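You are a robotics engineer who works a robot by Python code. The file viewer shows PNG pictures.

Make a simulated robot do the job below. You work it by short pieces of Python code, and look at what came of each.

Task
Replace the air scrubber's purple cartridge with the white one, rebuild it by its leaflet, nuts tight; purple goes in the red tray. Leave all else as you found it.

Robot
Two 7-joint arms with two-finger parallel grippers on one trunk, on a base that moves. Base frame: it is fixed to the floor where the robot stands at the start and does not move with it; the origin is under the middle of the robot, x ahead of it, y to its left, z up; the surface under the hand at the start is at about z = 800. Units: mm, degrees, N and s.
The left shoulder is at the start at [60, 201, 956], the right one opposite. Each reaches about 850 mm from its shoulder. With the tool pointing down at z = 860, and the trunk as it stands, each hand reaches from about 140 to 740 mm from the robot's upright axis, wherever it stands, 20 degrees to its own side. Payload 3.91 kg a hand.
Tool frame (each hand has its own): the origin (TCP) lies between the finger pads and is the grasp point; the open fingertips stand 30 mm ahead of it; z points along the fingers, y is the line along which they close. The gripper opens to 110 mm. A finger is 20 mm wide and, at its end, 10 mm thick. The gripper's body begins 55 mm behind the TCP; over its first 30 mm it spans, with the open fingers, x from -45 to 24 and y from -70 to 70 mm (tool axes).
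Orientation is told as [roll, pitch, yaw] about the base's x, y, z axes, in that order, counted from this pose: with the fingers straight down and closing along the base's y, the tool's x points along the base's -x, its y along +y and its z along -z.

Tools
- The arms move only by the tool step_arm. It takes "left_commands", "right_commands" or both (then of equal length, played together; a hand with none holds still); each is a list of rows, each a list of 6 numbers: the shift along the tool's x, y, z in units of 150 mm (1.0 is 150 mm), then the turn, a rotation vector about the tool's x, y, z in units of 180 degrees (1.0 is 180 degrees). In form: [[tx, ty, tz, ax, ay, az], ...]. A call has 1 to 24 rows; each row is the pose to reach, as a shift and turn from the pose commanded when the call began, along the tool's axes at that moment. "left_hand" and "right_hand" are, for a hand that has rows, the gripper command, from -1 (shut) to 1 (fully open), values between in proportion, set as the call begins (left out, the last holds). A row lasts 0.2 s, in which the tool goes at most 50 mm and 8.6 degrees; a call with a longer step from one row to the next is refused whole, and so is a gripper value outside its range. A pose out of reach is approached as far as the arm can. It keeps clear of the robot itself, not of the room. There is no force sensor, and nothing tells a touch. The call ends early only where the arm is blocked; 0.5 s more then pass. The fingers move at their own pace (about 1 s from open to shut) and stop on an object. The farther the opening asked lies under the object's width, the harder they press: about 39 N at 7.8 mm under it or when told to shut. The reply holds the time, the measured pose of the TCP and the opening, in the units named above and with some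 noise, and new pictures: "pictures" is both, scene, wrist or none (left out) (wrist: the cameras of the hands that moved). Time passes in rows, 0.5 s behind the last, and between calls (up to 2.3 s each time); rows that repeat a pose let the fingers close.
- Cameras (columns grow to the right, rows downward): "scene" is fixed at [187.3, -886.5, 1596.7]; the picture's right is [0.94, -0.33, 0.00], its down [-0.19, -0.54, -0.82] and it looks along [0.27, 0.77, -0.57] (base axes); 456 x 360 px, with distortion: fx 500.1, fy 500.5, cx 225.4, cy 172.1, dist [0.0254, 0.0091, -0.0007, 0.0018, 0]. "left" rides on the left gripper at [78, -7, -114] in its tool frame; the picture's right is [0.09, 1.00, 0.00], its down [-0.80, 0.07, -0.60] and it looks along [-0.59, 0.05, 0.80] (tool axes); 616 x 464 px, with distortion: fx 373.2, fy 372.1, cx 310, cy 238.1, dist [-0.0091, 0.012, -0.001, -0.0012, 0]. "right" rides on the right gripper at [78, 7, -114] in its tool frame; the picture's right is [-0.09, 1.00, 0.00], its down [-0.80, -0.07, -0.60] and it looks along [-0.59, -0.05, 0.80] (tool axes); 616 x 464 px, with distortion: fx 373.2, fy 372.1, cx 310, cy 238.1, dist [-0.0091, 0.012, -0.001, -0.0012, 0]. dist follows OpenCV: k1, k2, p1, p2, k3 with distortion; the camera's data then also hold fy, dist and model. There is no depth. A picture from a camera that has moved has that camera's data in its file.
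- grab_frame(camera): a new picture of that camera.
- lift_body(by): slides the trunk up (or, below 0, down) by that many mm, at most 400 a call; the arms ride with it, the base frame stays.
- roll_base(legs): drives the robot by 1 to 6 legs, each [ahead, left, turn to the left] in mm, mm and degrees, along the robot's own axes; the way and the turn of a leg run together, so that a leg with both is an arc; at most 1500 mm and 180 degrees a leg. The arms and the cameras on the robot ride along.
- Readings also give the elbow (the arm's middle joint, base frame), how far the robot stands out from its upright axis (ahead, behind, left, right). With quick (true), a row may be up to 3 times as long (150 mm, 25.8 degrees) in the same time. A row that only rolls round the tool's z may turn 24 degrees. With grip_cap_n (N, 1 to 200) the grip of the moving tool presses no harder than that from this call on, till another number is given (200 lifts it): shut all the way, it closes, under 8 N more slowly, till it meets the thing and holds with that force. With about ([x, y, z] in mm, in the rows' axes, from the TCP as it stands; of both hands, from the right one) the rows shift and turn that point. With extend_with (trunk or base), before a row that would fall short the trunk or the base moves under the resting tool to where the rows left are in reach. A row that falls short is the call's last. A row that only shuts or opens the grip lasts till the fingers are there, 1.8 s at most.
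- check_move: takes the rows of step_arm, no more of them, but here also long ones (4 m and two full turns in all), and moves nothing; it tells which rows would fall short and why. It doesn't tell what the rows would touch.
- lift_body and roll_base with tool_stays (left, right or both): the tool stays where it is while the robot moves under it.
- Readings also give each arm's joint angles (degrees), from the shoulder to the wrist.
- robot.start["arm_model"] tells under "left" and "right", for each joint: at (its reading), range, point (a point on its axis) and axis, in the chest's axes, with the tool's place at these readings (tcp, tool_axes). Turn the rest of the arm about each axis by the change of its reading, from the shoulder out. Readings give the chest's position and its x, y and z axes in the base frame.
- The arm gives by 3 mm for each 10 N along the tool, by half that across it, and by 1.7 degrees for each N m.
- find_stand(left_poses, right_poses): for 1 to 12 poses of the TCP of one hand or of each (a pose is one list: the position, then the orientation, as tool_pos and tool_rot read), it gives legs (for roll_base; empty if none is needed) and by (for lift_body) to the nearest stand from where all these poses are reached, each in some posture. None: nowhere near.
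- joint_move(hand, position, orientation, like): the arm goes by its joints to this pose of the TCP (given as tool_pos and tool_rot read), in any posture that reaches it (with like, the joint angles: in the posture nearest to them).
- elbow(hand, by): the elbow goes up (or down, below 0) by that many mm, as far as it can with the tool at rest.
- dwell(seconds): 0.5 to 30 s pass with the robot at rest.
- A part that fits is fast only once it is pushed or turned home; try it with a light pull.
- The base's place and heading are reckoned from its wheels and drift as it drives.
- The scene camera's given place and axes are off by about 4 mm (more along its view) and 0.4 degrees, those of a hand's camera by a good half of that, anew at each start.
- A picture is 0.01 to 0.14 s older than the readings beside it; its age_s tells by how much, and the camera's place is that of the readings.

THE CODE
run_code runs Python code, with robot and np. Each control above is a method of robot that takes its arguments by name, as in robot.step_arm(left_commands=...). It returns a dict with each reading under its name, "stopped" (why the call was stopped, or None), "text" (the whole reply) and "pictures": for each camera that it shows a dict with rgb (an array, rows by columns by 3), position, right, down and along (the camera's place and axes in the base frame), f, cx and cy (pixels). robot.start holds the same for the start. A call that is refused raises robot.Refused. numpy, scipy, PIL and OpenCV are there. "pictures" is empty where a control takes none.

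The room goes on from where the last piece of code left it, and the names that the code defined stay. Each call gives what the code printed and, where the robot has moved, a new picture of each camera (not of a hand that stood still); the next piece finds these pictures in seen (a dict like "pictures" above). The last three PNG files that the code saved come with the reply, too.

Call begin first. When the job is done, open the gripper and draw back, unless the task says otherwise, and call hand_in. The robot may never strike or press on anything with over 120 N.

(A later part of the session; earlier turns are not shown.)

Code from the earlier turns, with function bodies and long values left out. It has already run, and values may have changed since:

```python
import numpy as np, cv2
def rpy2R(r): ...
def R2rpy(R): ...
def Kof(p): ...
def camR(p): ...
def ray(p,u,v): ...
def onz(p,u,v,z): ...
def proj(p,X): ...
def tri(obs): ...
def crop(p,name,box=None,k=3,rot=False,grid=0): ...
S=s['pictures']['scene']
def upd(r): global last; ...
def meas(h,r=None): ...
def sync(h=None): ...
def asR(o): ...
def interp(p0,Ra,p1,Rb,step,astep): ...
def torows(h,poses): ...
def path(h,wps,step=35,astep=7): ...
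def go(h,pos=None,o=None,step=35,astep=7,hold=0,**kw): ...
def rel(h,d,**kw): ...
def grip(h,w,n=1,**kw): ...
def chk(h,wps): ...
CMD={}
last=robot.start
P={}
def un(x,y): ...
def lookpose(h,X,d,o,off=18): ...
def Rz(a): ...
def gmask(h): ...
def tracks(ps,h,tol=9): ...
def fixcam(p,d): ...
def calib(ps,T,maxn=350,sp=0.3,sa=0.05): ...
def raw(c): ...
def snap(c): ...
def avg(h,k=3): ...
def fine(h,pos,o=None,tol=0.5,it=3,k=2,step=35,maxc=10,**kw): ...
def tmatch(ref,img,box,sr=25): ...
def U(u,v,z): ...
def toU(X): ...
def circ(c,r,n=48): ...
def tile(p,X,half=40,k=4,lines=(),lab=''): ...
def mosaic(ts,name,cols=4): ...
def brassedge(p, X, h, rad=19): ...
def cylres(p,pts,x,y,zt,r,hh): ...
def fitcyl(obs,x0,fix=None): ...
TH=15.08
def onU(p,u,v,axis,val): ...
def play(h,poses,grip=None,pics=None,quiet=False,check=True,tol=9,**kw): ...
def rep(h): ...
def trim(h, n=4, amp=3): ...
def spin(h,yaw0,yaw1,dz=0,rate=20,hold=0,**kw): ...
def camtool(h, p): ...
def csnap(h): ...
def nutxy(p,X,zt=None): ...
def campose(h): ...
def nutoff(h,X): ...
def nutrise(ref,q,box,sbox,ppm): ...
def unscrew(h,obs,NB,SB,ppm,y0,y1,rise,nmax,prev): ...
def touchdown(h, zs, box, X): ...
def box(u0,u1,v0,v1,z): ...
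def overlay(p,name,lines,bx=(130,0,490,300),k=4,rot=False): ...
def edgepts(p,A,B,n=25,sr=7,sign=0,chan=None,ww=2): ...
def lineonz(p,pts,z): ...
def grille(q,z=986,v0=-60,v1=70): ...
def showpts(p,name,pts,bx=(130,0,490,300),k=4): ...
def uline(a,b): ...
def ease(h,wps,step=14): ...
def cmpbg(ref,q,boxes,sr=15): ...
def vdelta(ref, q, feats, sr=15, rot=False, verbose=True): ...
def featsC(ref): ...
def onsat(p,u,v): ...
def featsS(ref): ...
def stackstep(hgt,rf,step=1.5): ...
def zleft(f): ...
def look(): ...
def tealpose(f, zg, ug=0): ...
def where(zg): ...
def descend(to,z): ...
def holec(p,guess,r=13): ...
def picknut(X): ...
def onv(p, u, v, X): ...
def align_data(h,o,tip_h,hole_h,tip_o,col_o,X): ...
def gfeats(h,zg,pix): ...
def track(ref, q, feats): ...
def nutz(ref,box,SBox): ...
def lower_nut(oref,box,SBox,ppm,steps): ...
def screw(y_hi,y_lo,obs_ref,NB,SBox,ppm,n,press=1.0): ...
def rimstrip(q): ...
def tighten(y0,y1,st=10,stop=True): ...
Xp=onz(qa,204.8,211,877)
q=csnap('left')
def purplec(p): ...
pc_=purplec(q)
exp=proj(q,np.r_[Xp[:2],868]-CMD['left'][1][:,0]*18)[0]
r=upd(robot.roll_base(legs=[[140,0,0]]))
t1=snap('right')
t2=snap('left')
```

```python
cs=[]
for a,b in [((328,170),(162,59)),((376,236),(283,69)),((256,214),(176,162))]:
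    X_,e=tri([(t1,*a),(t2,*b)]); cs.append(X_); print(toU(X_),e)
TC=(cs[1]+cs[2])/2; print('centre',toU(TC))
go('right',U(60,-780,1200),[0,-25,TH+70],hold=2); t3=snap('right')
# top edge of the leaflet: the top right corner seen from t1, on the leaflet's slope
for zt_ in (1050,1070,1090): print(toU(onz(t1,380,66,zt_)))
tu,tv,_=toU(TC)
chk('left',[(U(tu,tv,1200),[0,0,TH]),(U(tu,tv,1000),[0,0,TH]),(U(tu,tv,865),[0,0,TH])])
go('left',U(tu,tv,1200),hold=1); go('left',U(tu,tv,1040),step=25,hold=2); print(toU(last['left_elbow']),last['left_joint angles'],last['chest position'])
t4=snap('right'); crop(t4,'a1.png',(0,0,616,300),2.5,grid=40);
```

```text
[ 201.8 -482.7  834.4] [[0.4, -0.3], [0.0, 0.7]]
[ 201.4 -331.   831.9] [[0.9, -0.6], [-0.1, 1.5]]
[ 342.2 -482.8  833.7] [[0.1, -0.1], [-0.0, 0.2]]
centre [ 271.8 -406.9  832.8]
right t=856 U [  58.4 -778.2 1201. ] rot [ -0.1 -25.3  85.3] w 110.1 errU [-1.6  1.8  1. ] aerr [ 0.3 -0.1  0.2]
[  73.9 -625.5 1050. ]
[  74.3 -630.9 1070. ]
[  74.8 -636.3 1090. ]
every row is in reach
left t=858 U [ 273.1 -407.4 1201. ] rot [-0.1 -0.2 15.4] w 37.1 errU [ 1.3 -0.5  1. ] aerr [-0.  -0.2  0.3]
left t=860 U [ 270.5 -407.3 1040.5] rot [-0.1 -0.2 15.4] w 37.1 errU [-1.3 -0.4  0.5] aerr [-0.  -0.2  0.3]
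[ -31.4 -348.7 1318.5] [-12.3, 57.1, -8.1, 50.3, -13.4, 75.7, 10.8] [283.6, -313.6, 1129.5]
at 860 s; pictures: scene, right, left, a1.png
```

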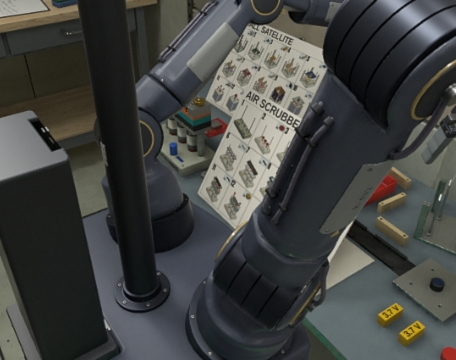

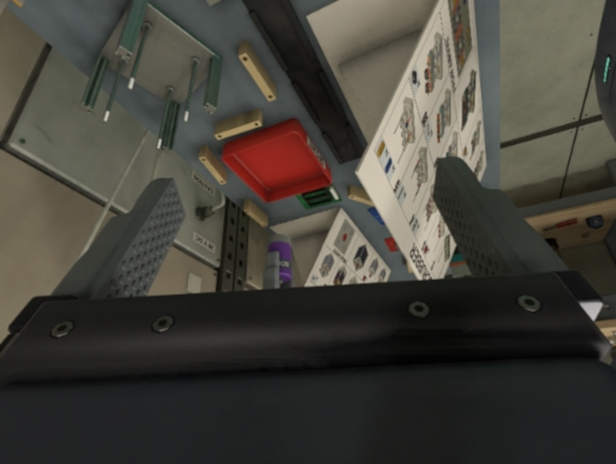

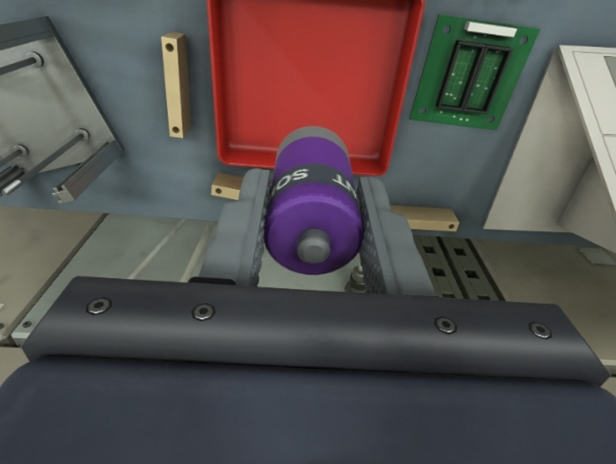

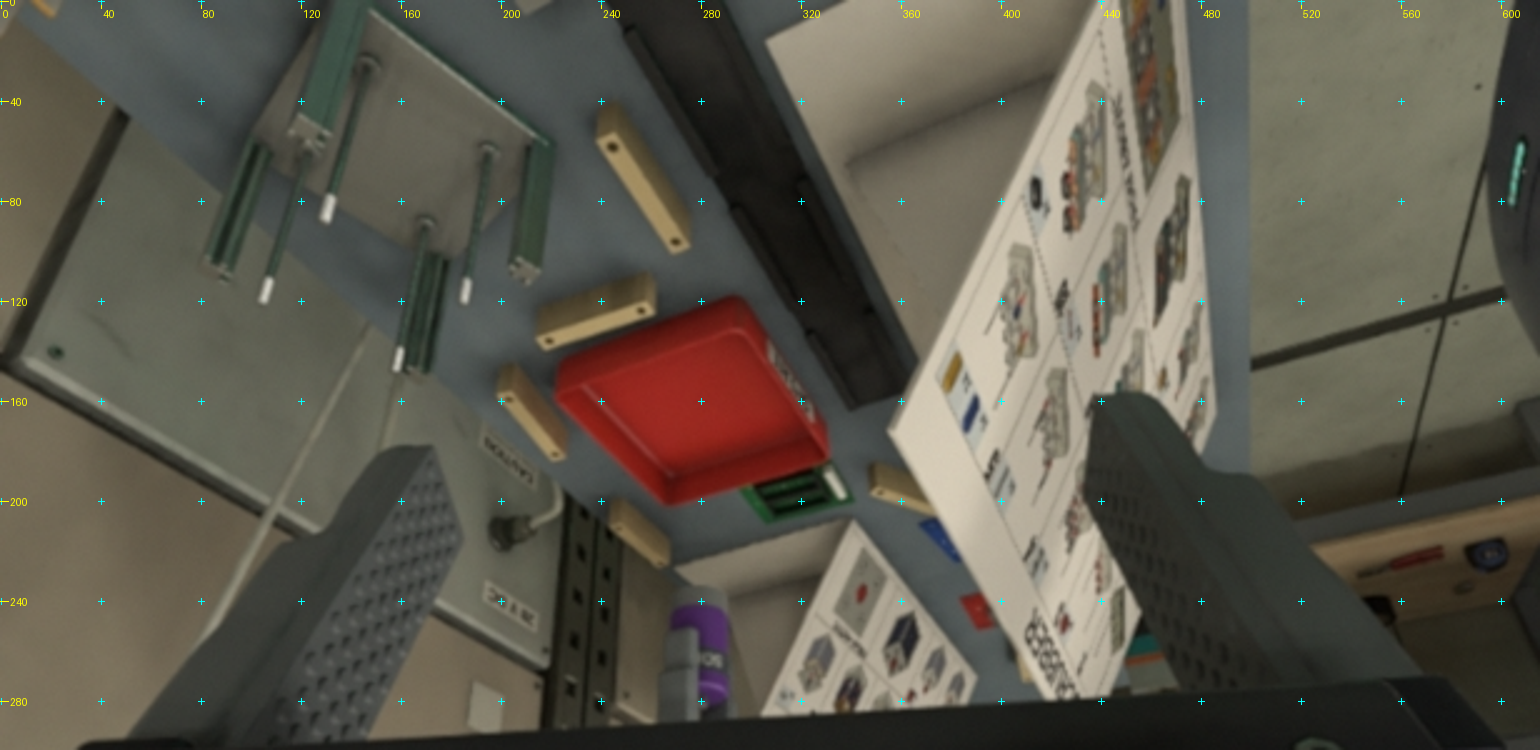

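```python
X_,e=tri([(t1,380,66),(t4,355,172)]); top=toU(X_); print('leaflet top',top,e)
def clearance():
    E=toU(last['left_elbow'])[[0,2]]; Wr=toU(meas('left')[0]+[0,0,205])[[0,2]]; a=top[[0,2]]; t=np.clip((a-E)@(Wr-E)/((Wr-E)@(Wr-E)),0,1); return np.linalg.norm(E+t*(Wr-E)-a)
okc=True
for z in (980,930,900,880):
    go('left',U(tu,tv,z),step=15,hold=1); c=clearance(); print('axis-to-leaflet',round(c),toU(last['left_elbow']))
    if c<90: okc=False; break
t5=snap('right'); print('leaflet still',tmatch(t4['rgb'],t5['rgb'],(350,110,430,215),8))
```

```text
leaflet top [  73.9 -630.3 1068.3] [[0.7, -0.2], [-0.5, -0.0]]
left t=862 U [ 272.6 -406.4  980.6] rot [ 0.  -0.2 15.4] w 37.1 errU [0.8 0.5 0.6] aerr [ 0.1 -0.2  0.3]
axis-to-leaflet 180 [ -14.9 -350.5 1295.3]
left t=863 U [ 270.9 -407.2  929.6] rot [ 0.  -0.2 15.4] w 37.1 errU [-0.9 -0.3 -0.4] aerr [ 0.1 -0.2  0.3]
axis-to-leaflet 148 [  -3.  -353.8 1274. ]
left t=864 U [ 272.6 -407.9  899.8] rot [ 0.  -0.2 15.3] w 37.1 errU [ 0.8 -1.  -0.2] aerr [ 0.1 -0.2  0.2]
axis-to-leaflet 129 [   2.  -357.3 1256.7]
left t=865 U [ 272.8 -408.5  880.2] rot [ 0.  -0.2 15.4] w 37.1 errU [ 1.  -1.6  0.2] aerr [ 0.1 -0.2  0.3]
axis-to-leaflet 119 [  10.5 -355.9 1247.3]
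leaflet still (array([0., 0.]), np.float32(0.9924657))
at 865 s; pictures: scene, left
```

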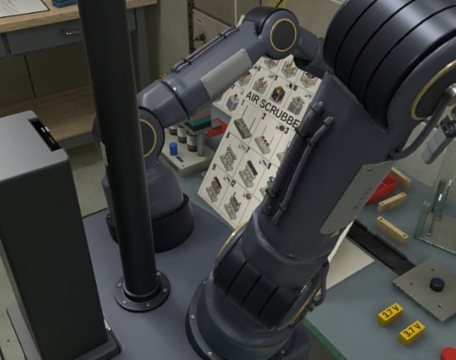

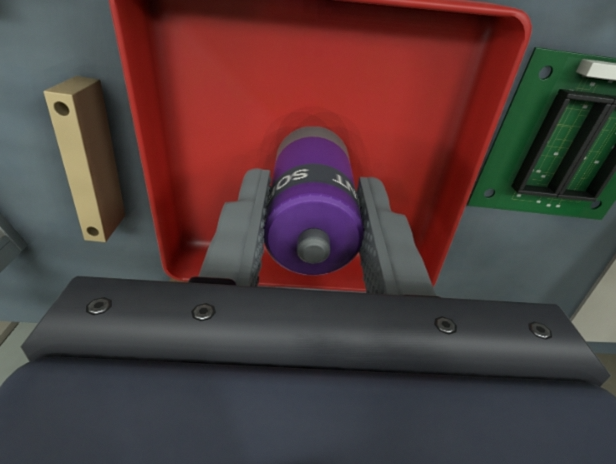

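```python
q=csnap('left'); Xb=onz(q,92,231,825)
go('left',U(tu,tv,873),step=4,hold=1,quiet=True); q=csnap('left'); c=proj(q,Xb)[0].astype(int)
o=touchdown('left',[871,869,867.5,866,864.5,863,861.5],(c[0]-20,c[1]-25,c[0]+30,c[1]+20),Xb)
print(tmatch(P['pheld']['rgb'],raw('left')['rgb'],(280,140,350,270),10))
```

```text
cmd 871.0 seen 871.6 read 871.1 1.0
cmd 869.0 seen 868.9 read 869.7 1.0
cmd 867.5 seen 868.7 read 869.4 0.99
cmd 866.0 seen 868.6 read 869.4 0.99
(array([0.1, 0.1]), np.float32(0.8824285))
at 868 s; pictures: scene, left
```

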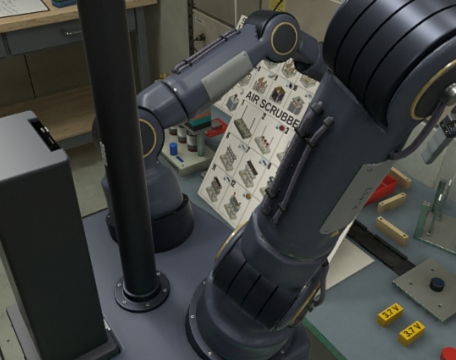

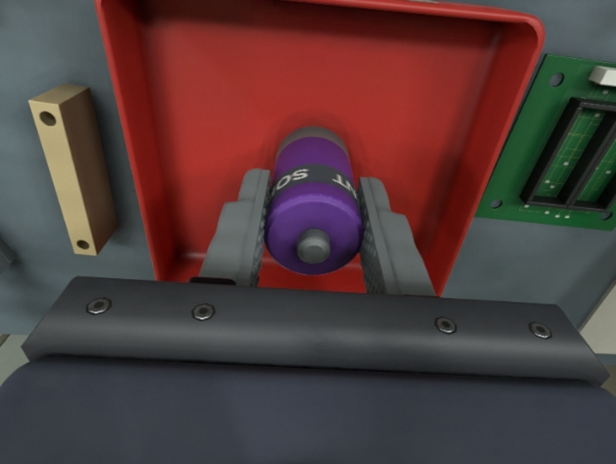

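```python
rel('left',[0,0,2.2],hold=1,quiet=True); grip('left',66,n=3)
go('left',U(tu,tv,940),step=12,quiet=True); go('left',U(tu,tv,1200),step=30,hold=1); P['tray_end']=snap('left')
go('left',U(-40,-300,1230),quiet=True); grip('left',110,quiet=True)
t6=snap('right'); crop(t6,'a1.png',(150,60,450,280),4,rot=True)
go('right',U(-80,-800,1230),[0,0,TH+20])
crop(P['tray_end'],'a2.png',(100,0,520,260),3,rot=True);
```

```text
left t=870 U [ 273.  -407.8  867.8] rot [-0.1  0.1 15.4] w 65.9 errU [ 1.2 -0.9 -0.4] aerr [-0.1  0.1  0.3]
left t=875 U [ 271.8 -408.1 1199.2] rot [ 0.   0.1 15.4] w 65.9 errU [-0.  -1.2 -0.8] aerr [-0.   0.1  0.3]
right t=882 U [ -82.6 -800.4 1232.9] rot [ 0.1 -0.2 35.2] w 110.1 errU [-2.6 -0.4  2.9] aerr [ 0.2 -0.1  0.1]
at 882 s; pictures: scene, right, left, a1.png, a2.png
```

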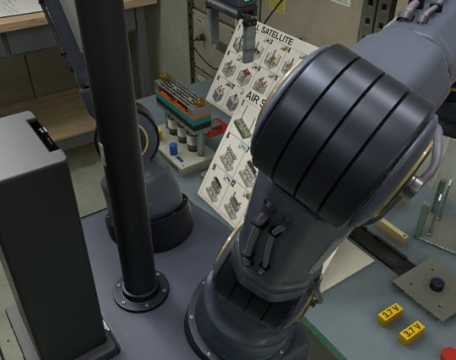

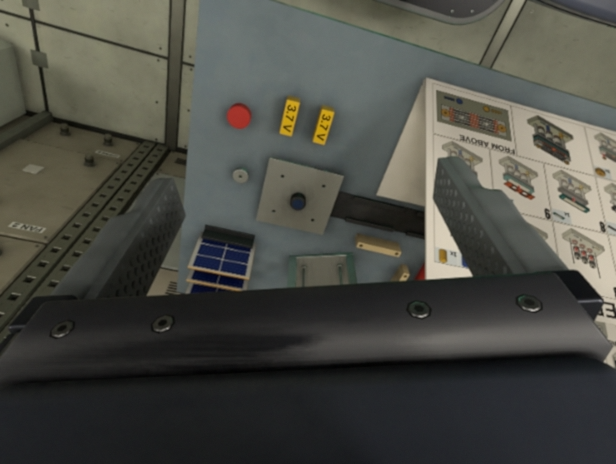

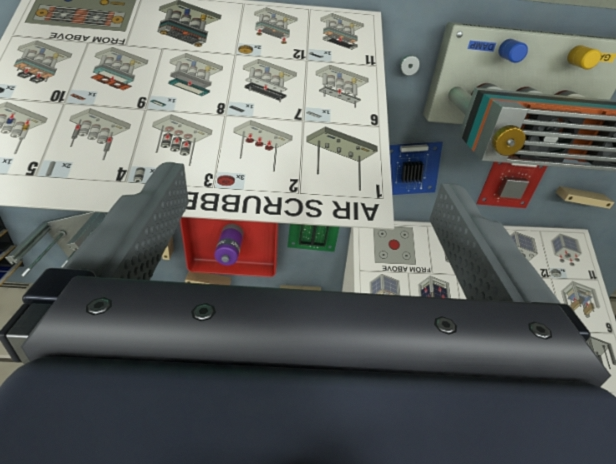

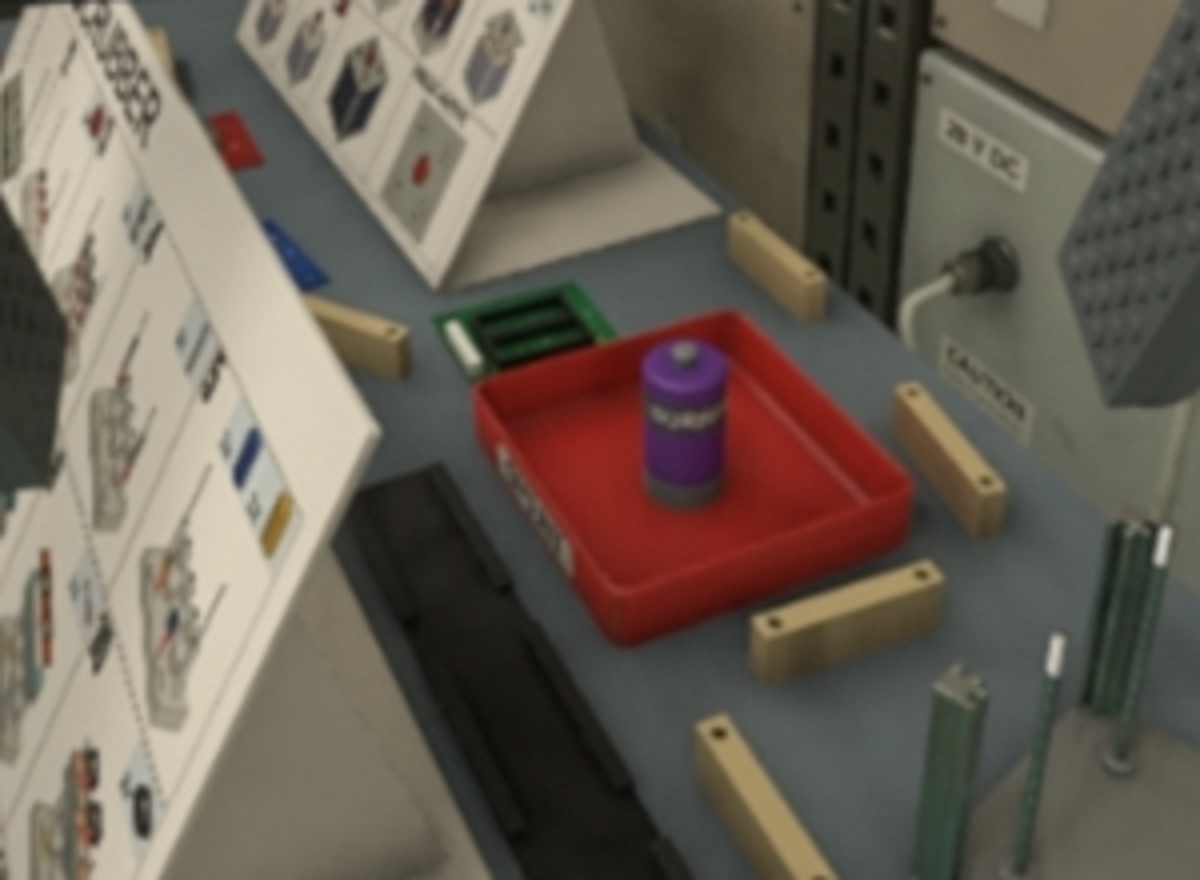

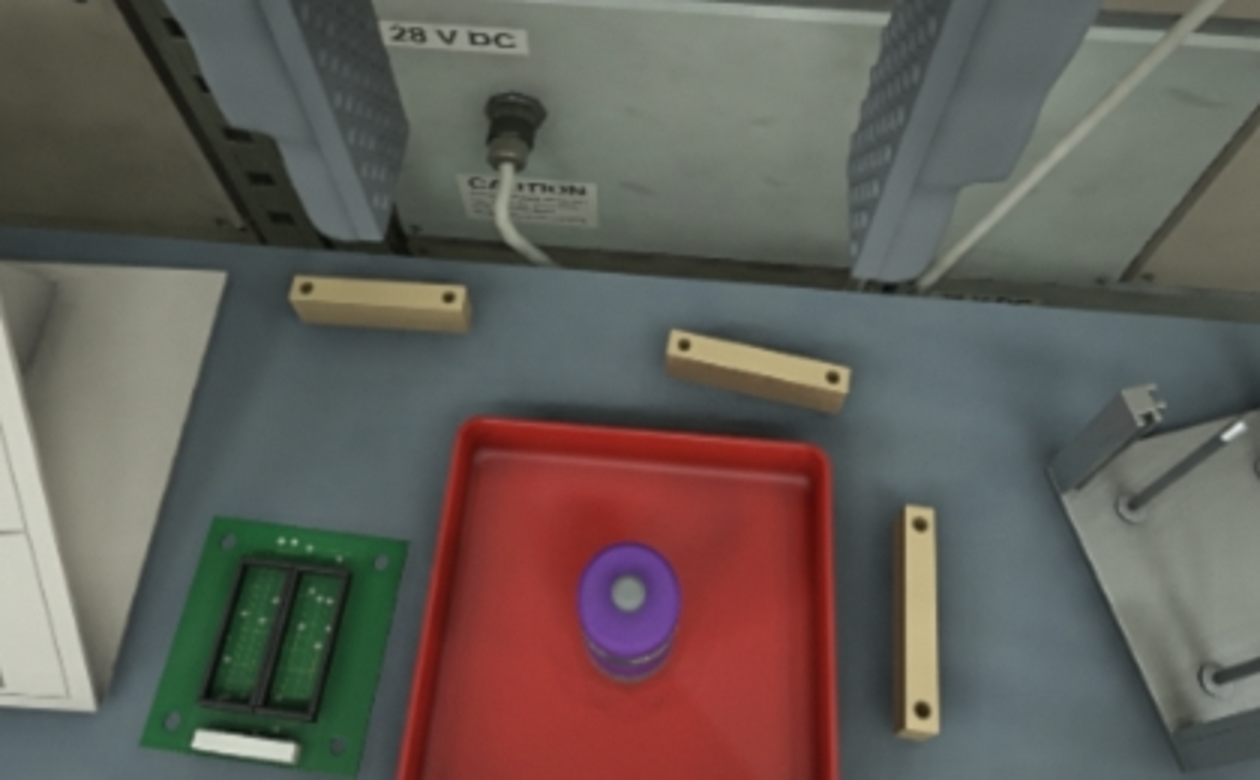

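```python
r=upd(robot.roll_base(legs=[[-50,120,0],[-120,300,0]])); print(r['stopped'],toU(np.r_[r['robot x, y, heading'][:2],0]))
r=upd(robot.lift_body(by=-130)); sync(); rep('left'); rep('right')
go('left',U(-175,10,985),[0,-52,TH],step=25,hold=2); z1=snap('left')
go('left',U(-150,20,1120),[0,-20,TH],quiet=True); go('left',U(-10,10,1130),[0,0,TH],hold=2); z2=snap('left')
go('left',U(-190,150,1130),[0,0,TH],hold=1)
z3=snap('scene')
crop(z1,'a1.png',(130,0,490,260),4,rot=True); crop(z2,'a2.png',(60,0,560,260),3,rot=True)
mosaic([np.array(crop(x,'t.jpg',(90,0,456,360),2.6)) for x in(S,z3)],'a3.png',2)
```

```text
None [-540.8 -145.3    0. ]
left t=887 U [-216.9  118.7 1105.2] rot [-0.1  0.  14.9] w 110.1 errU [0. 0. 0.] aerr [0. 0. 0.]
right t=887 U [-262.7 -384.1 1106. ] rot [ 0.1 -0.2 34.9] w 110.1 errU [0. 0. 0.] aerr [0. 0. 0.]
left t=890 U [-175.8   10.2  984.6] rot [ -0.3 -52.   15.5] w 110.1 errU [-0.8  0.2 -0.4] aerr [-0.2 -0.   0.2]
left t=893 U [ -10.3   10.6 1123. ] rot [ 0.1  0.  15.1] w 110.1 errU [-0.3  0.6 -7. ] aerr [0.1 0.  0. ]
left t=895 U [-192.1  152.5 1128.3] rot [ 0.1  0.  15.1] w 110.1 errU [-2.1  2.5 -1.7] aerr [0.1 0.  0. ]
at 895 s; pictures: scene, right, left, a1.png, a2.png, a3.png
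```

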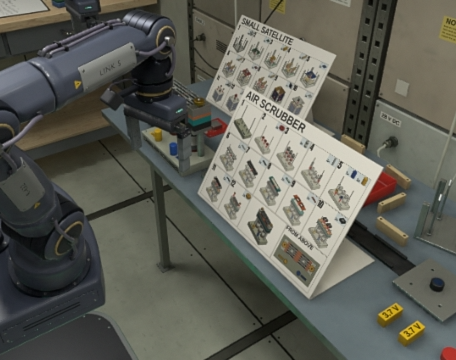

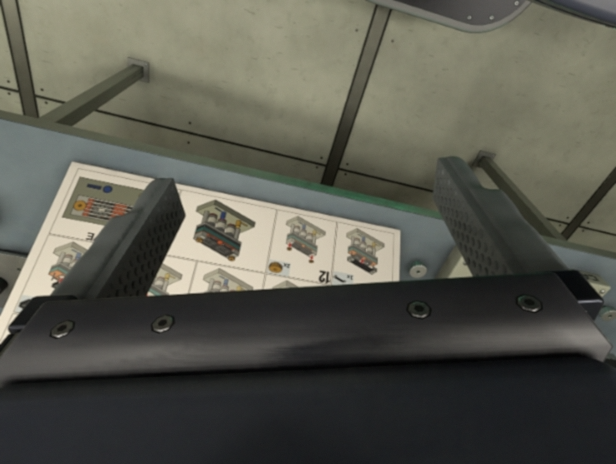

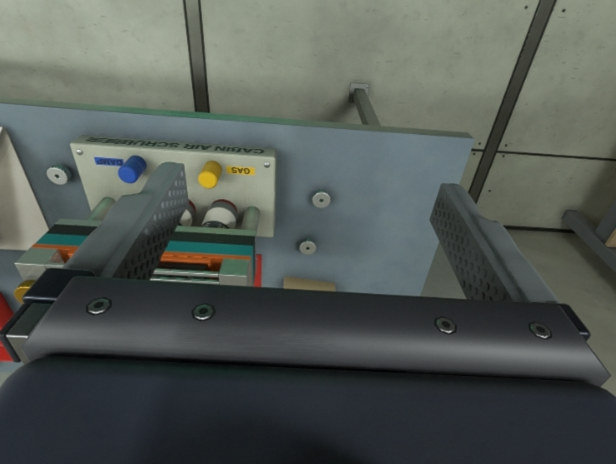

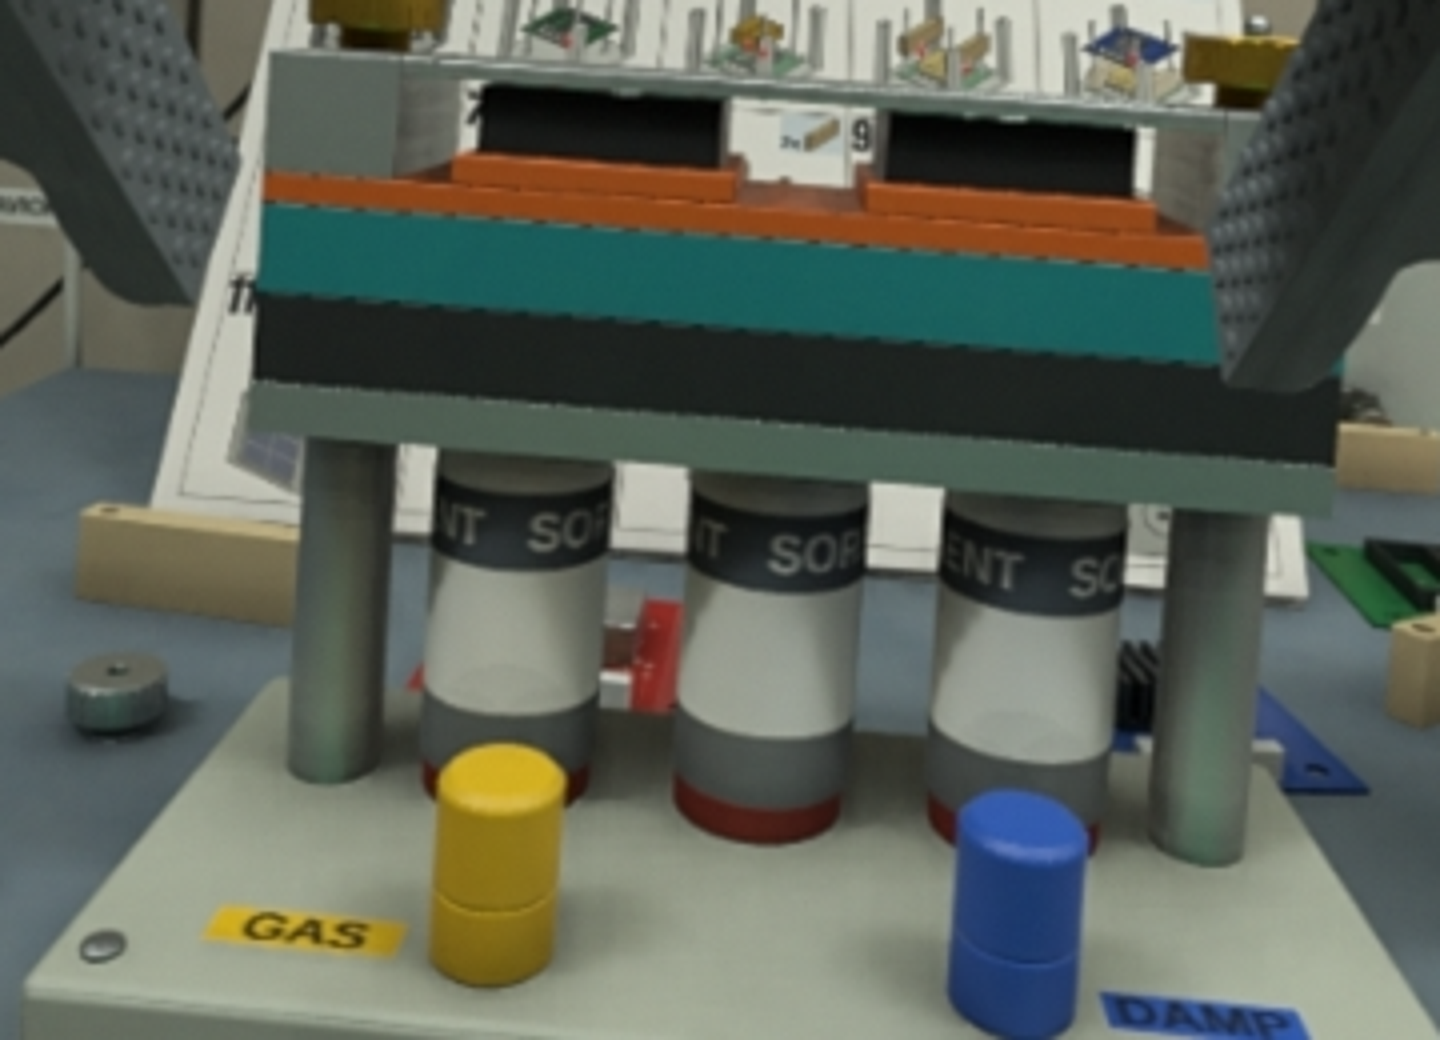

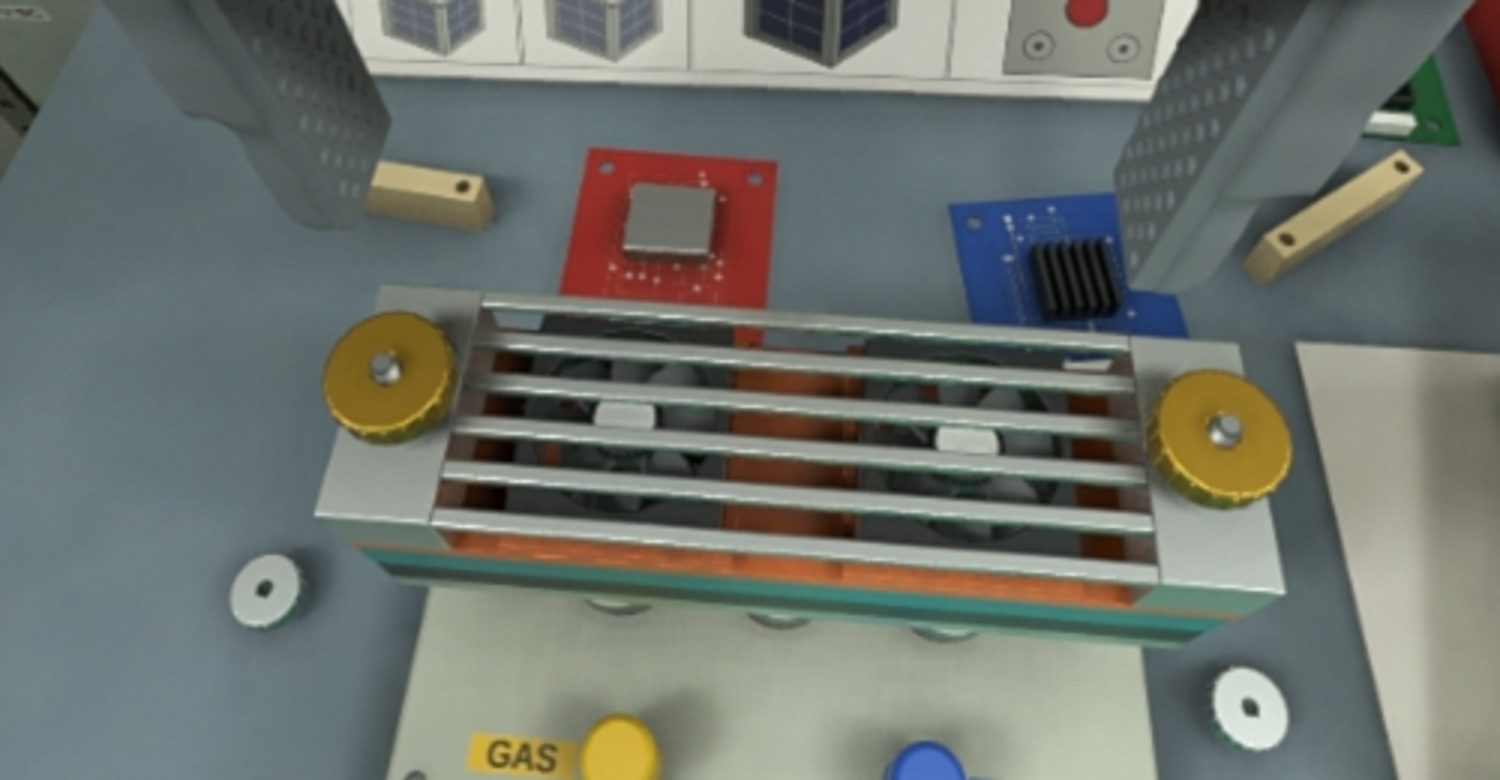

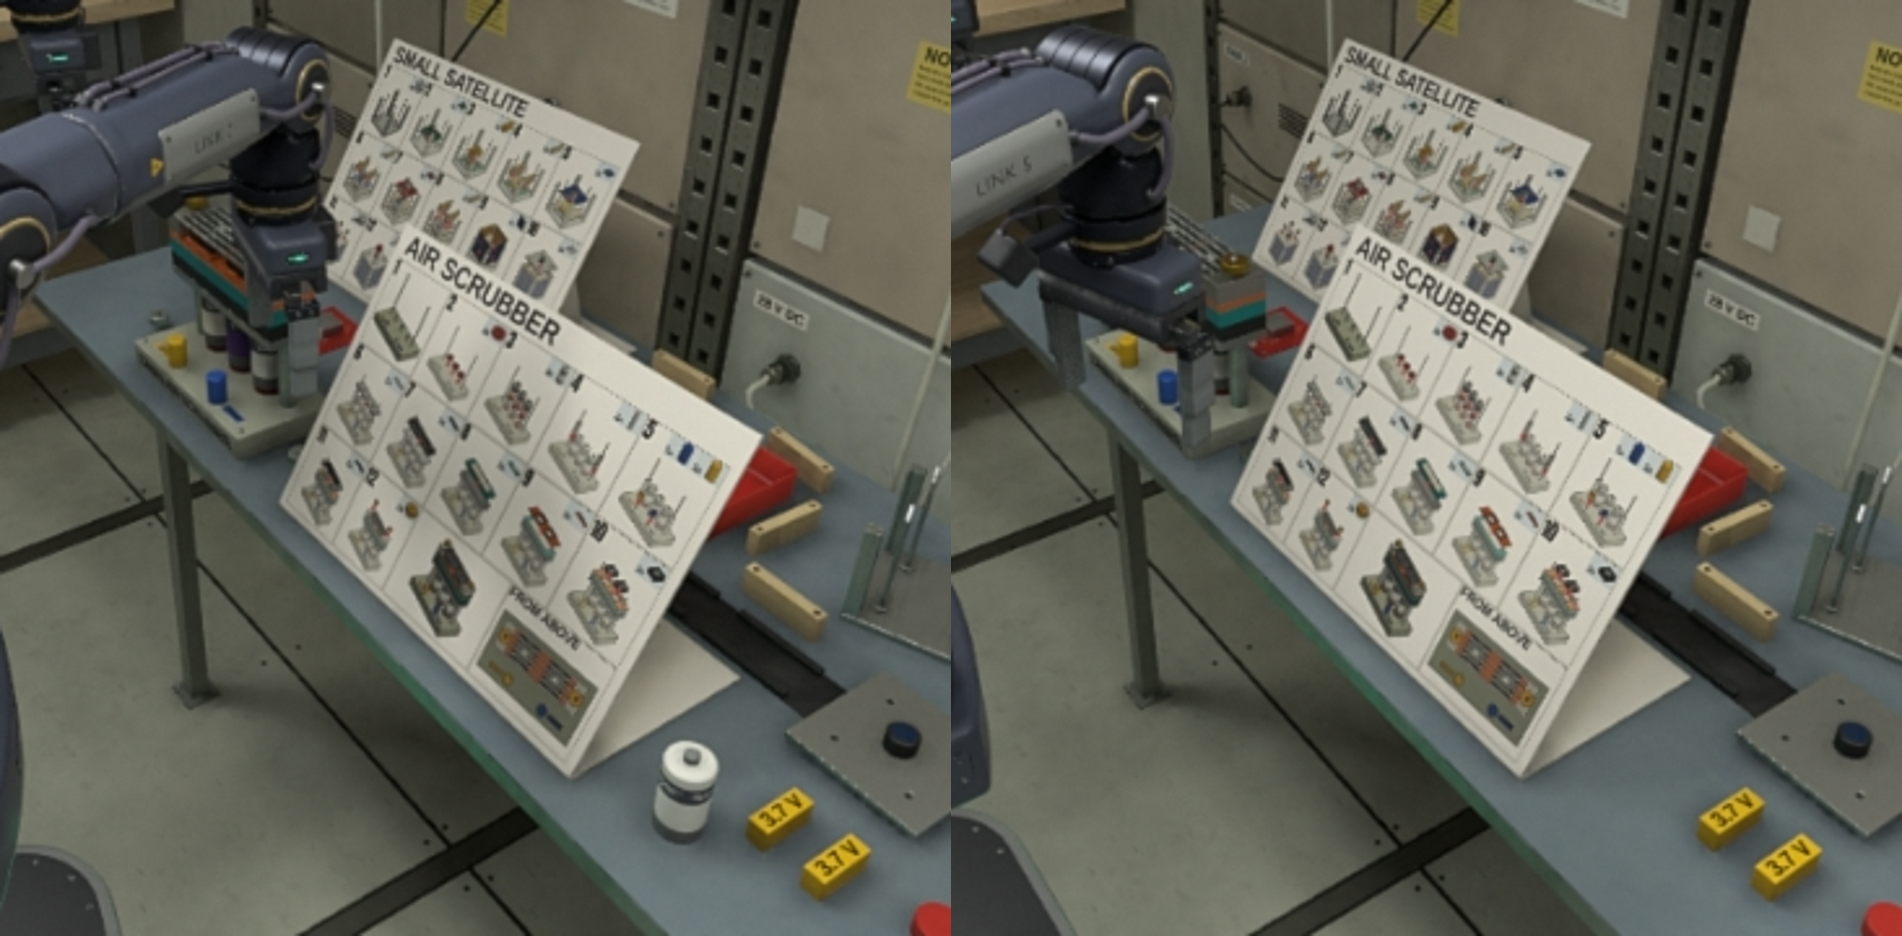

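```python
go('left',U(-10,-40,1160),[0,-20,TH-55],hold=2); z4=snap('left'); upd(robot.dwell(seconds=3)); z5=snap('left')
print(proj(z5,U(tu,tv,850)),tmatch(z4['rgb'],z5['rgb'],(200,100,420,260),8))
crop(z5,'a1.png',(130,40,490,290),3,rot=True)
go('left',U(-200,150,1130),[0,0,TH],hold=1); print(last['left_width'],last['right_width'])
```

```text
left t=898 U [  -9.3  -38.8 1154.5] rot [  0.1 -19.7 -39.8] w 110.1 errU [ 0.7  1.2 -5.5] aerr [0.3 0.2 0.2]
[[302.9 240.1]] (array([-0. ,  0.1]), np.float32(0.9993904))
left t=904 U [-199.1  152.5 1131.8] rot [ 0.  -0.3 15.1] w 110.1 errU [0.9 2.5 1.8] aerr [ 0.1 -0.3  0. ]
110.1 110.1
at 904 s; pictures: scene, left, a1.png
```

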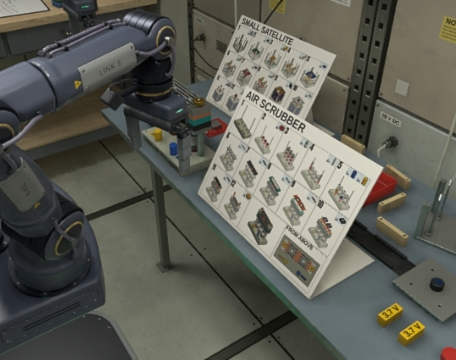

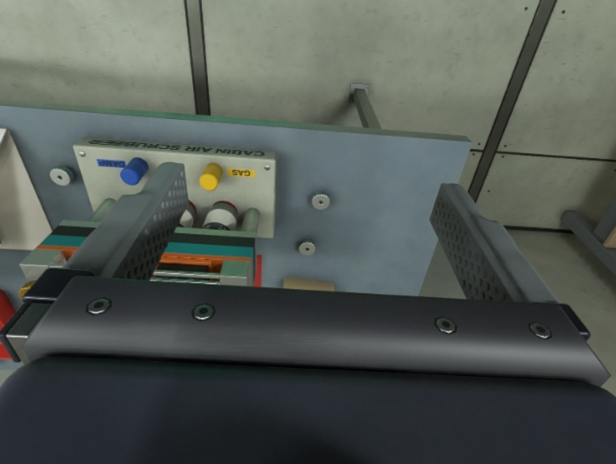

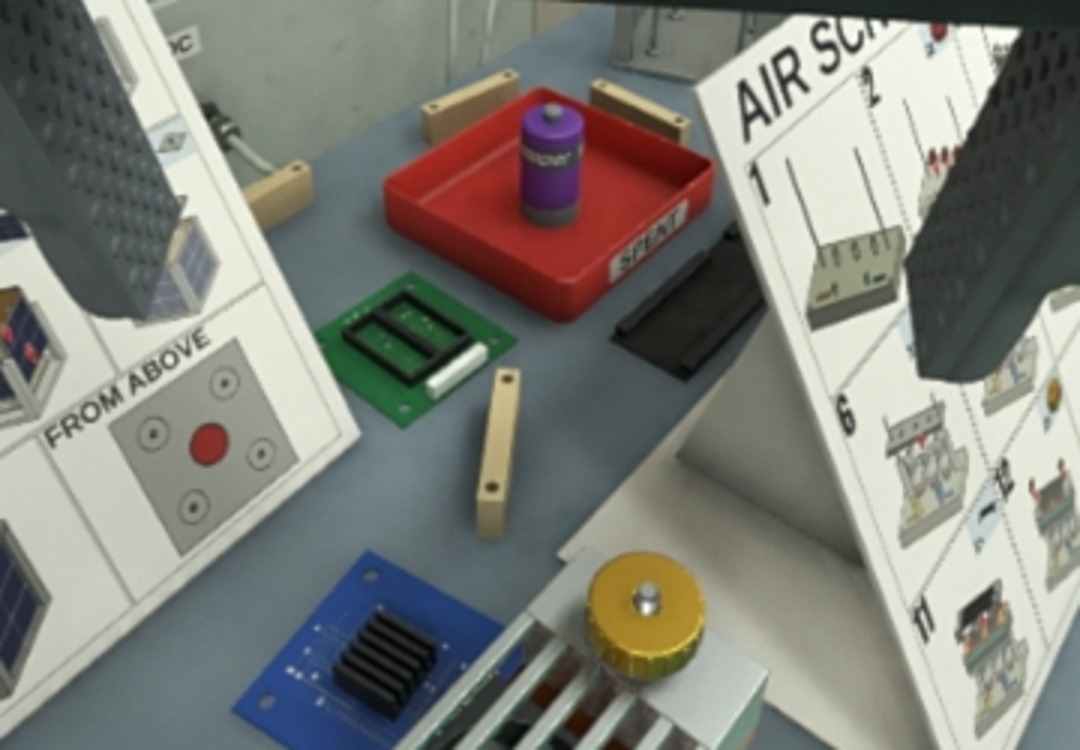

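Request:
hand_in()

```text
Handed in.
```

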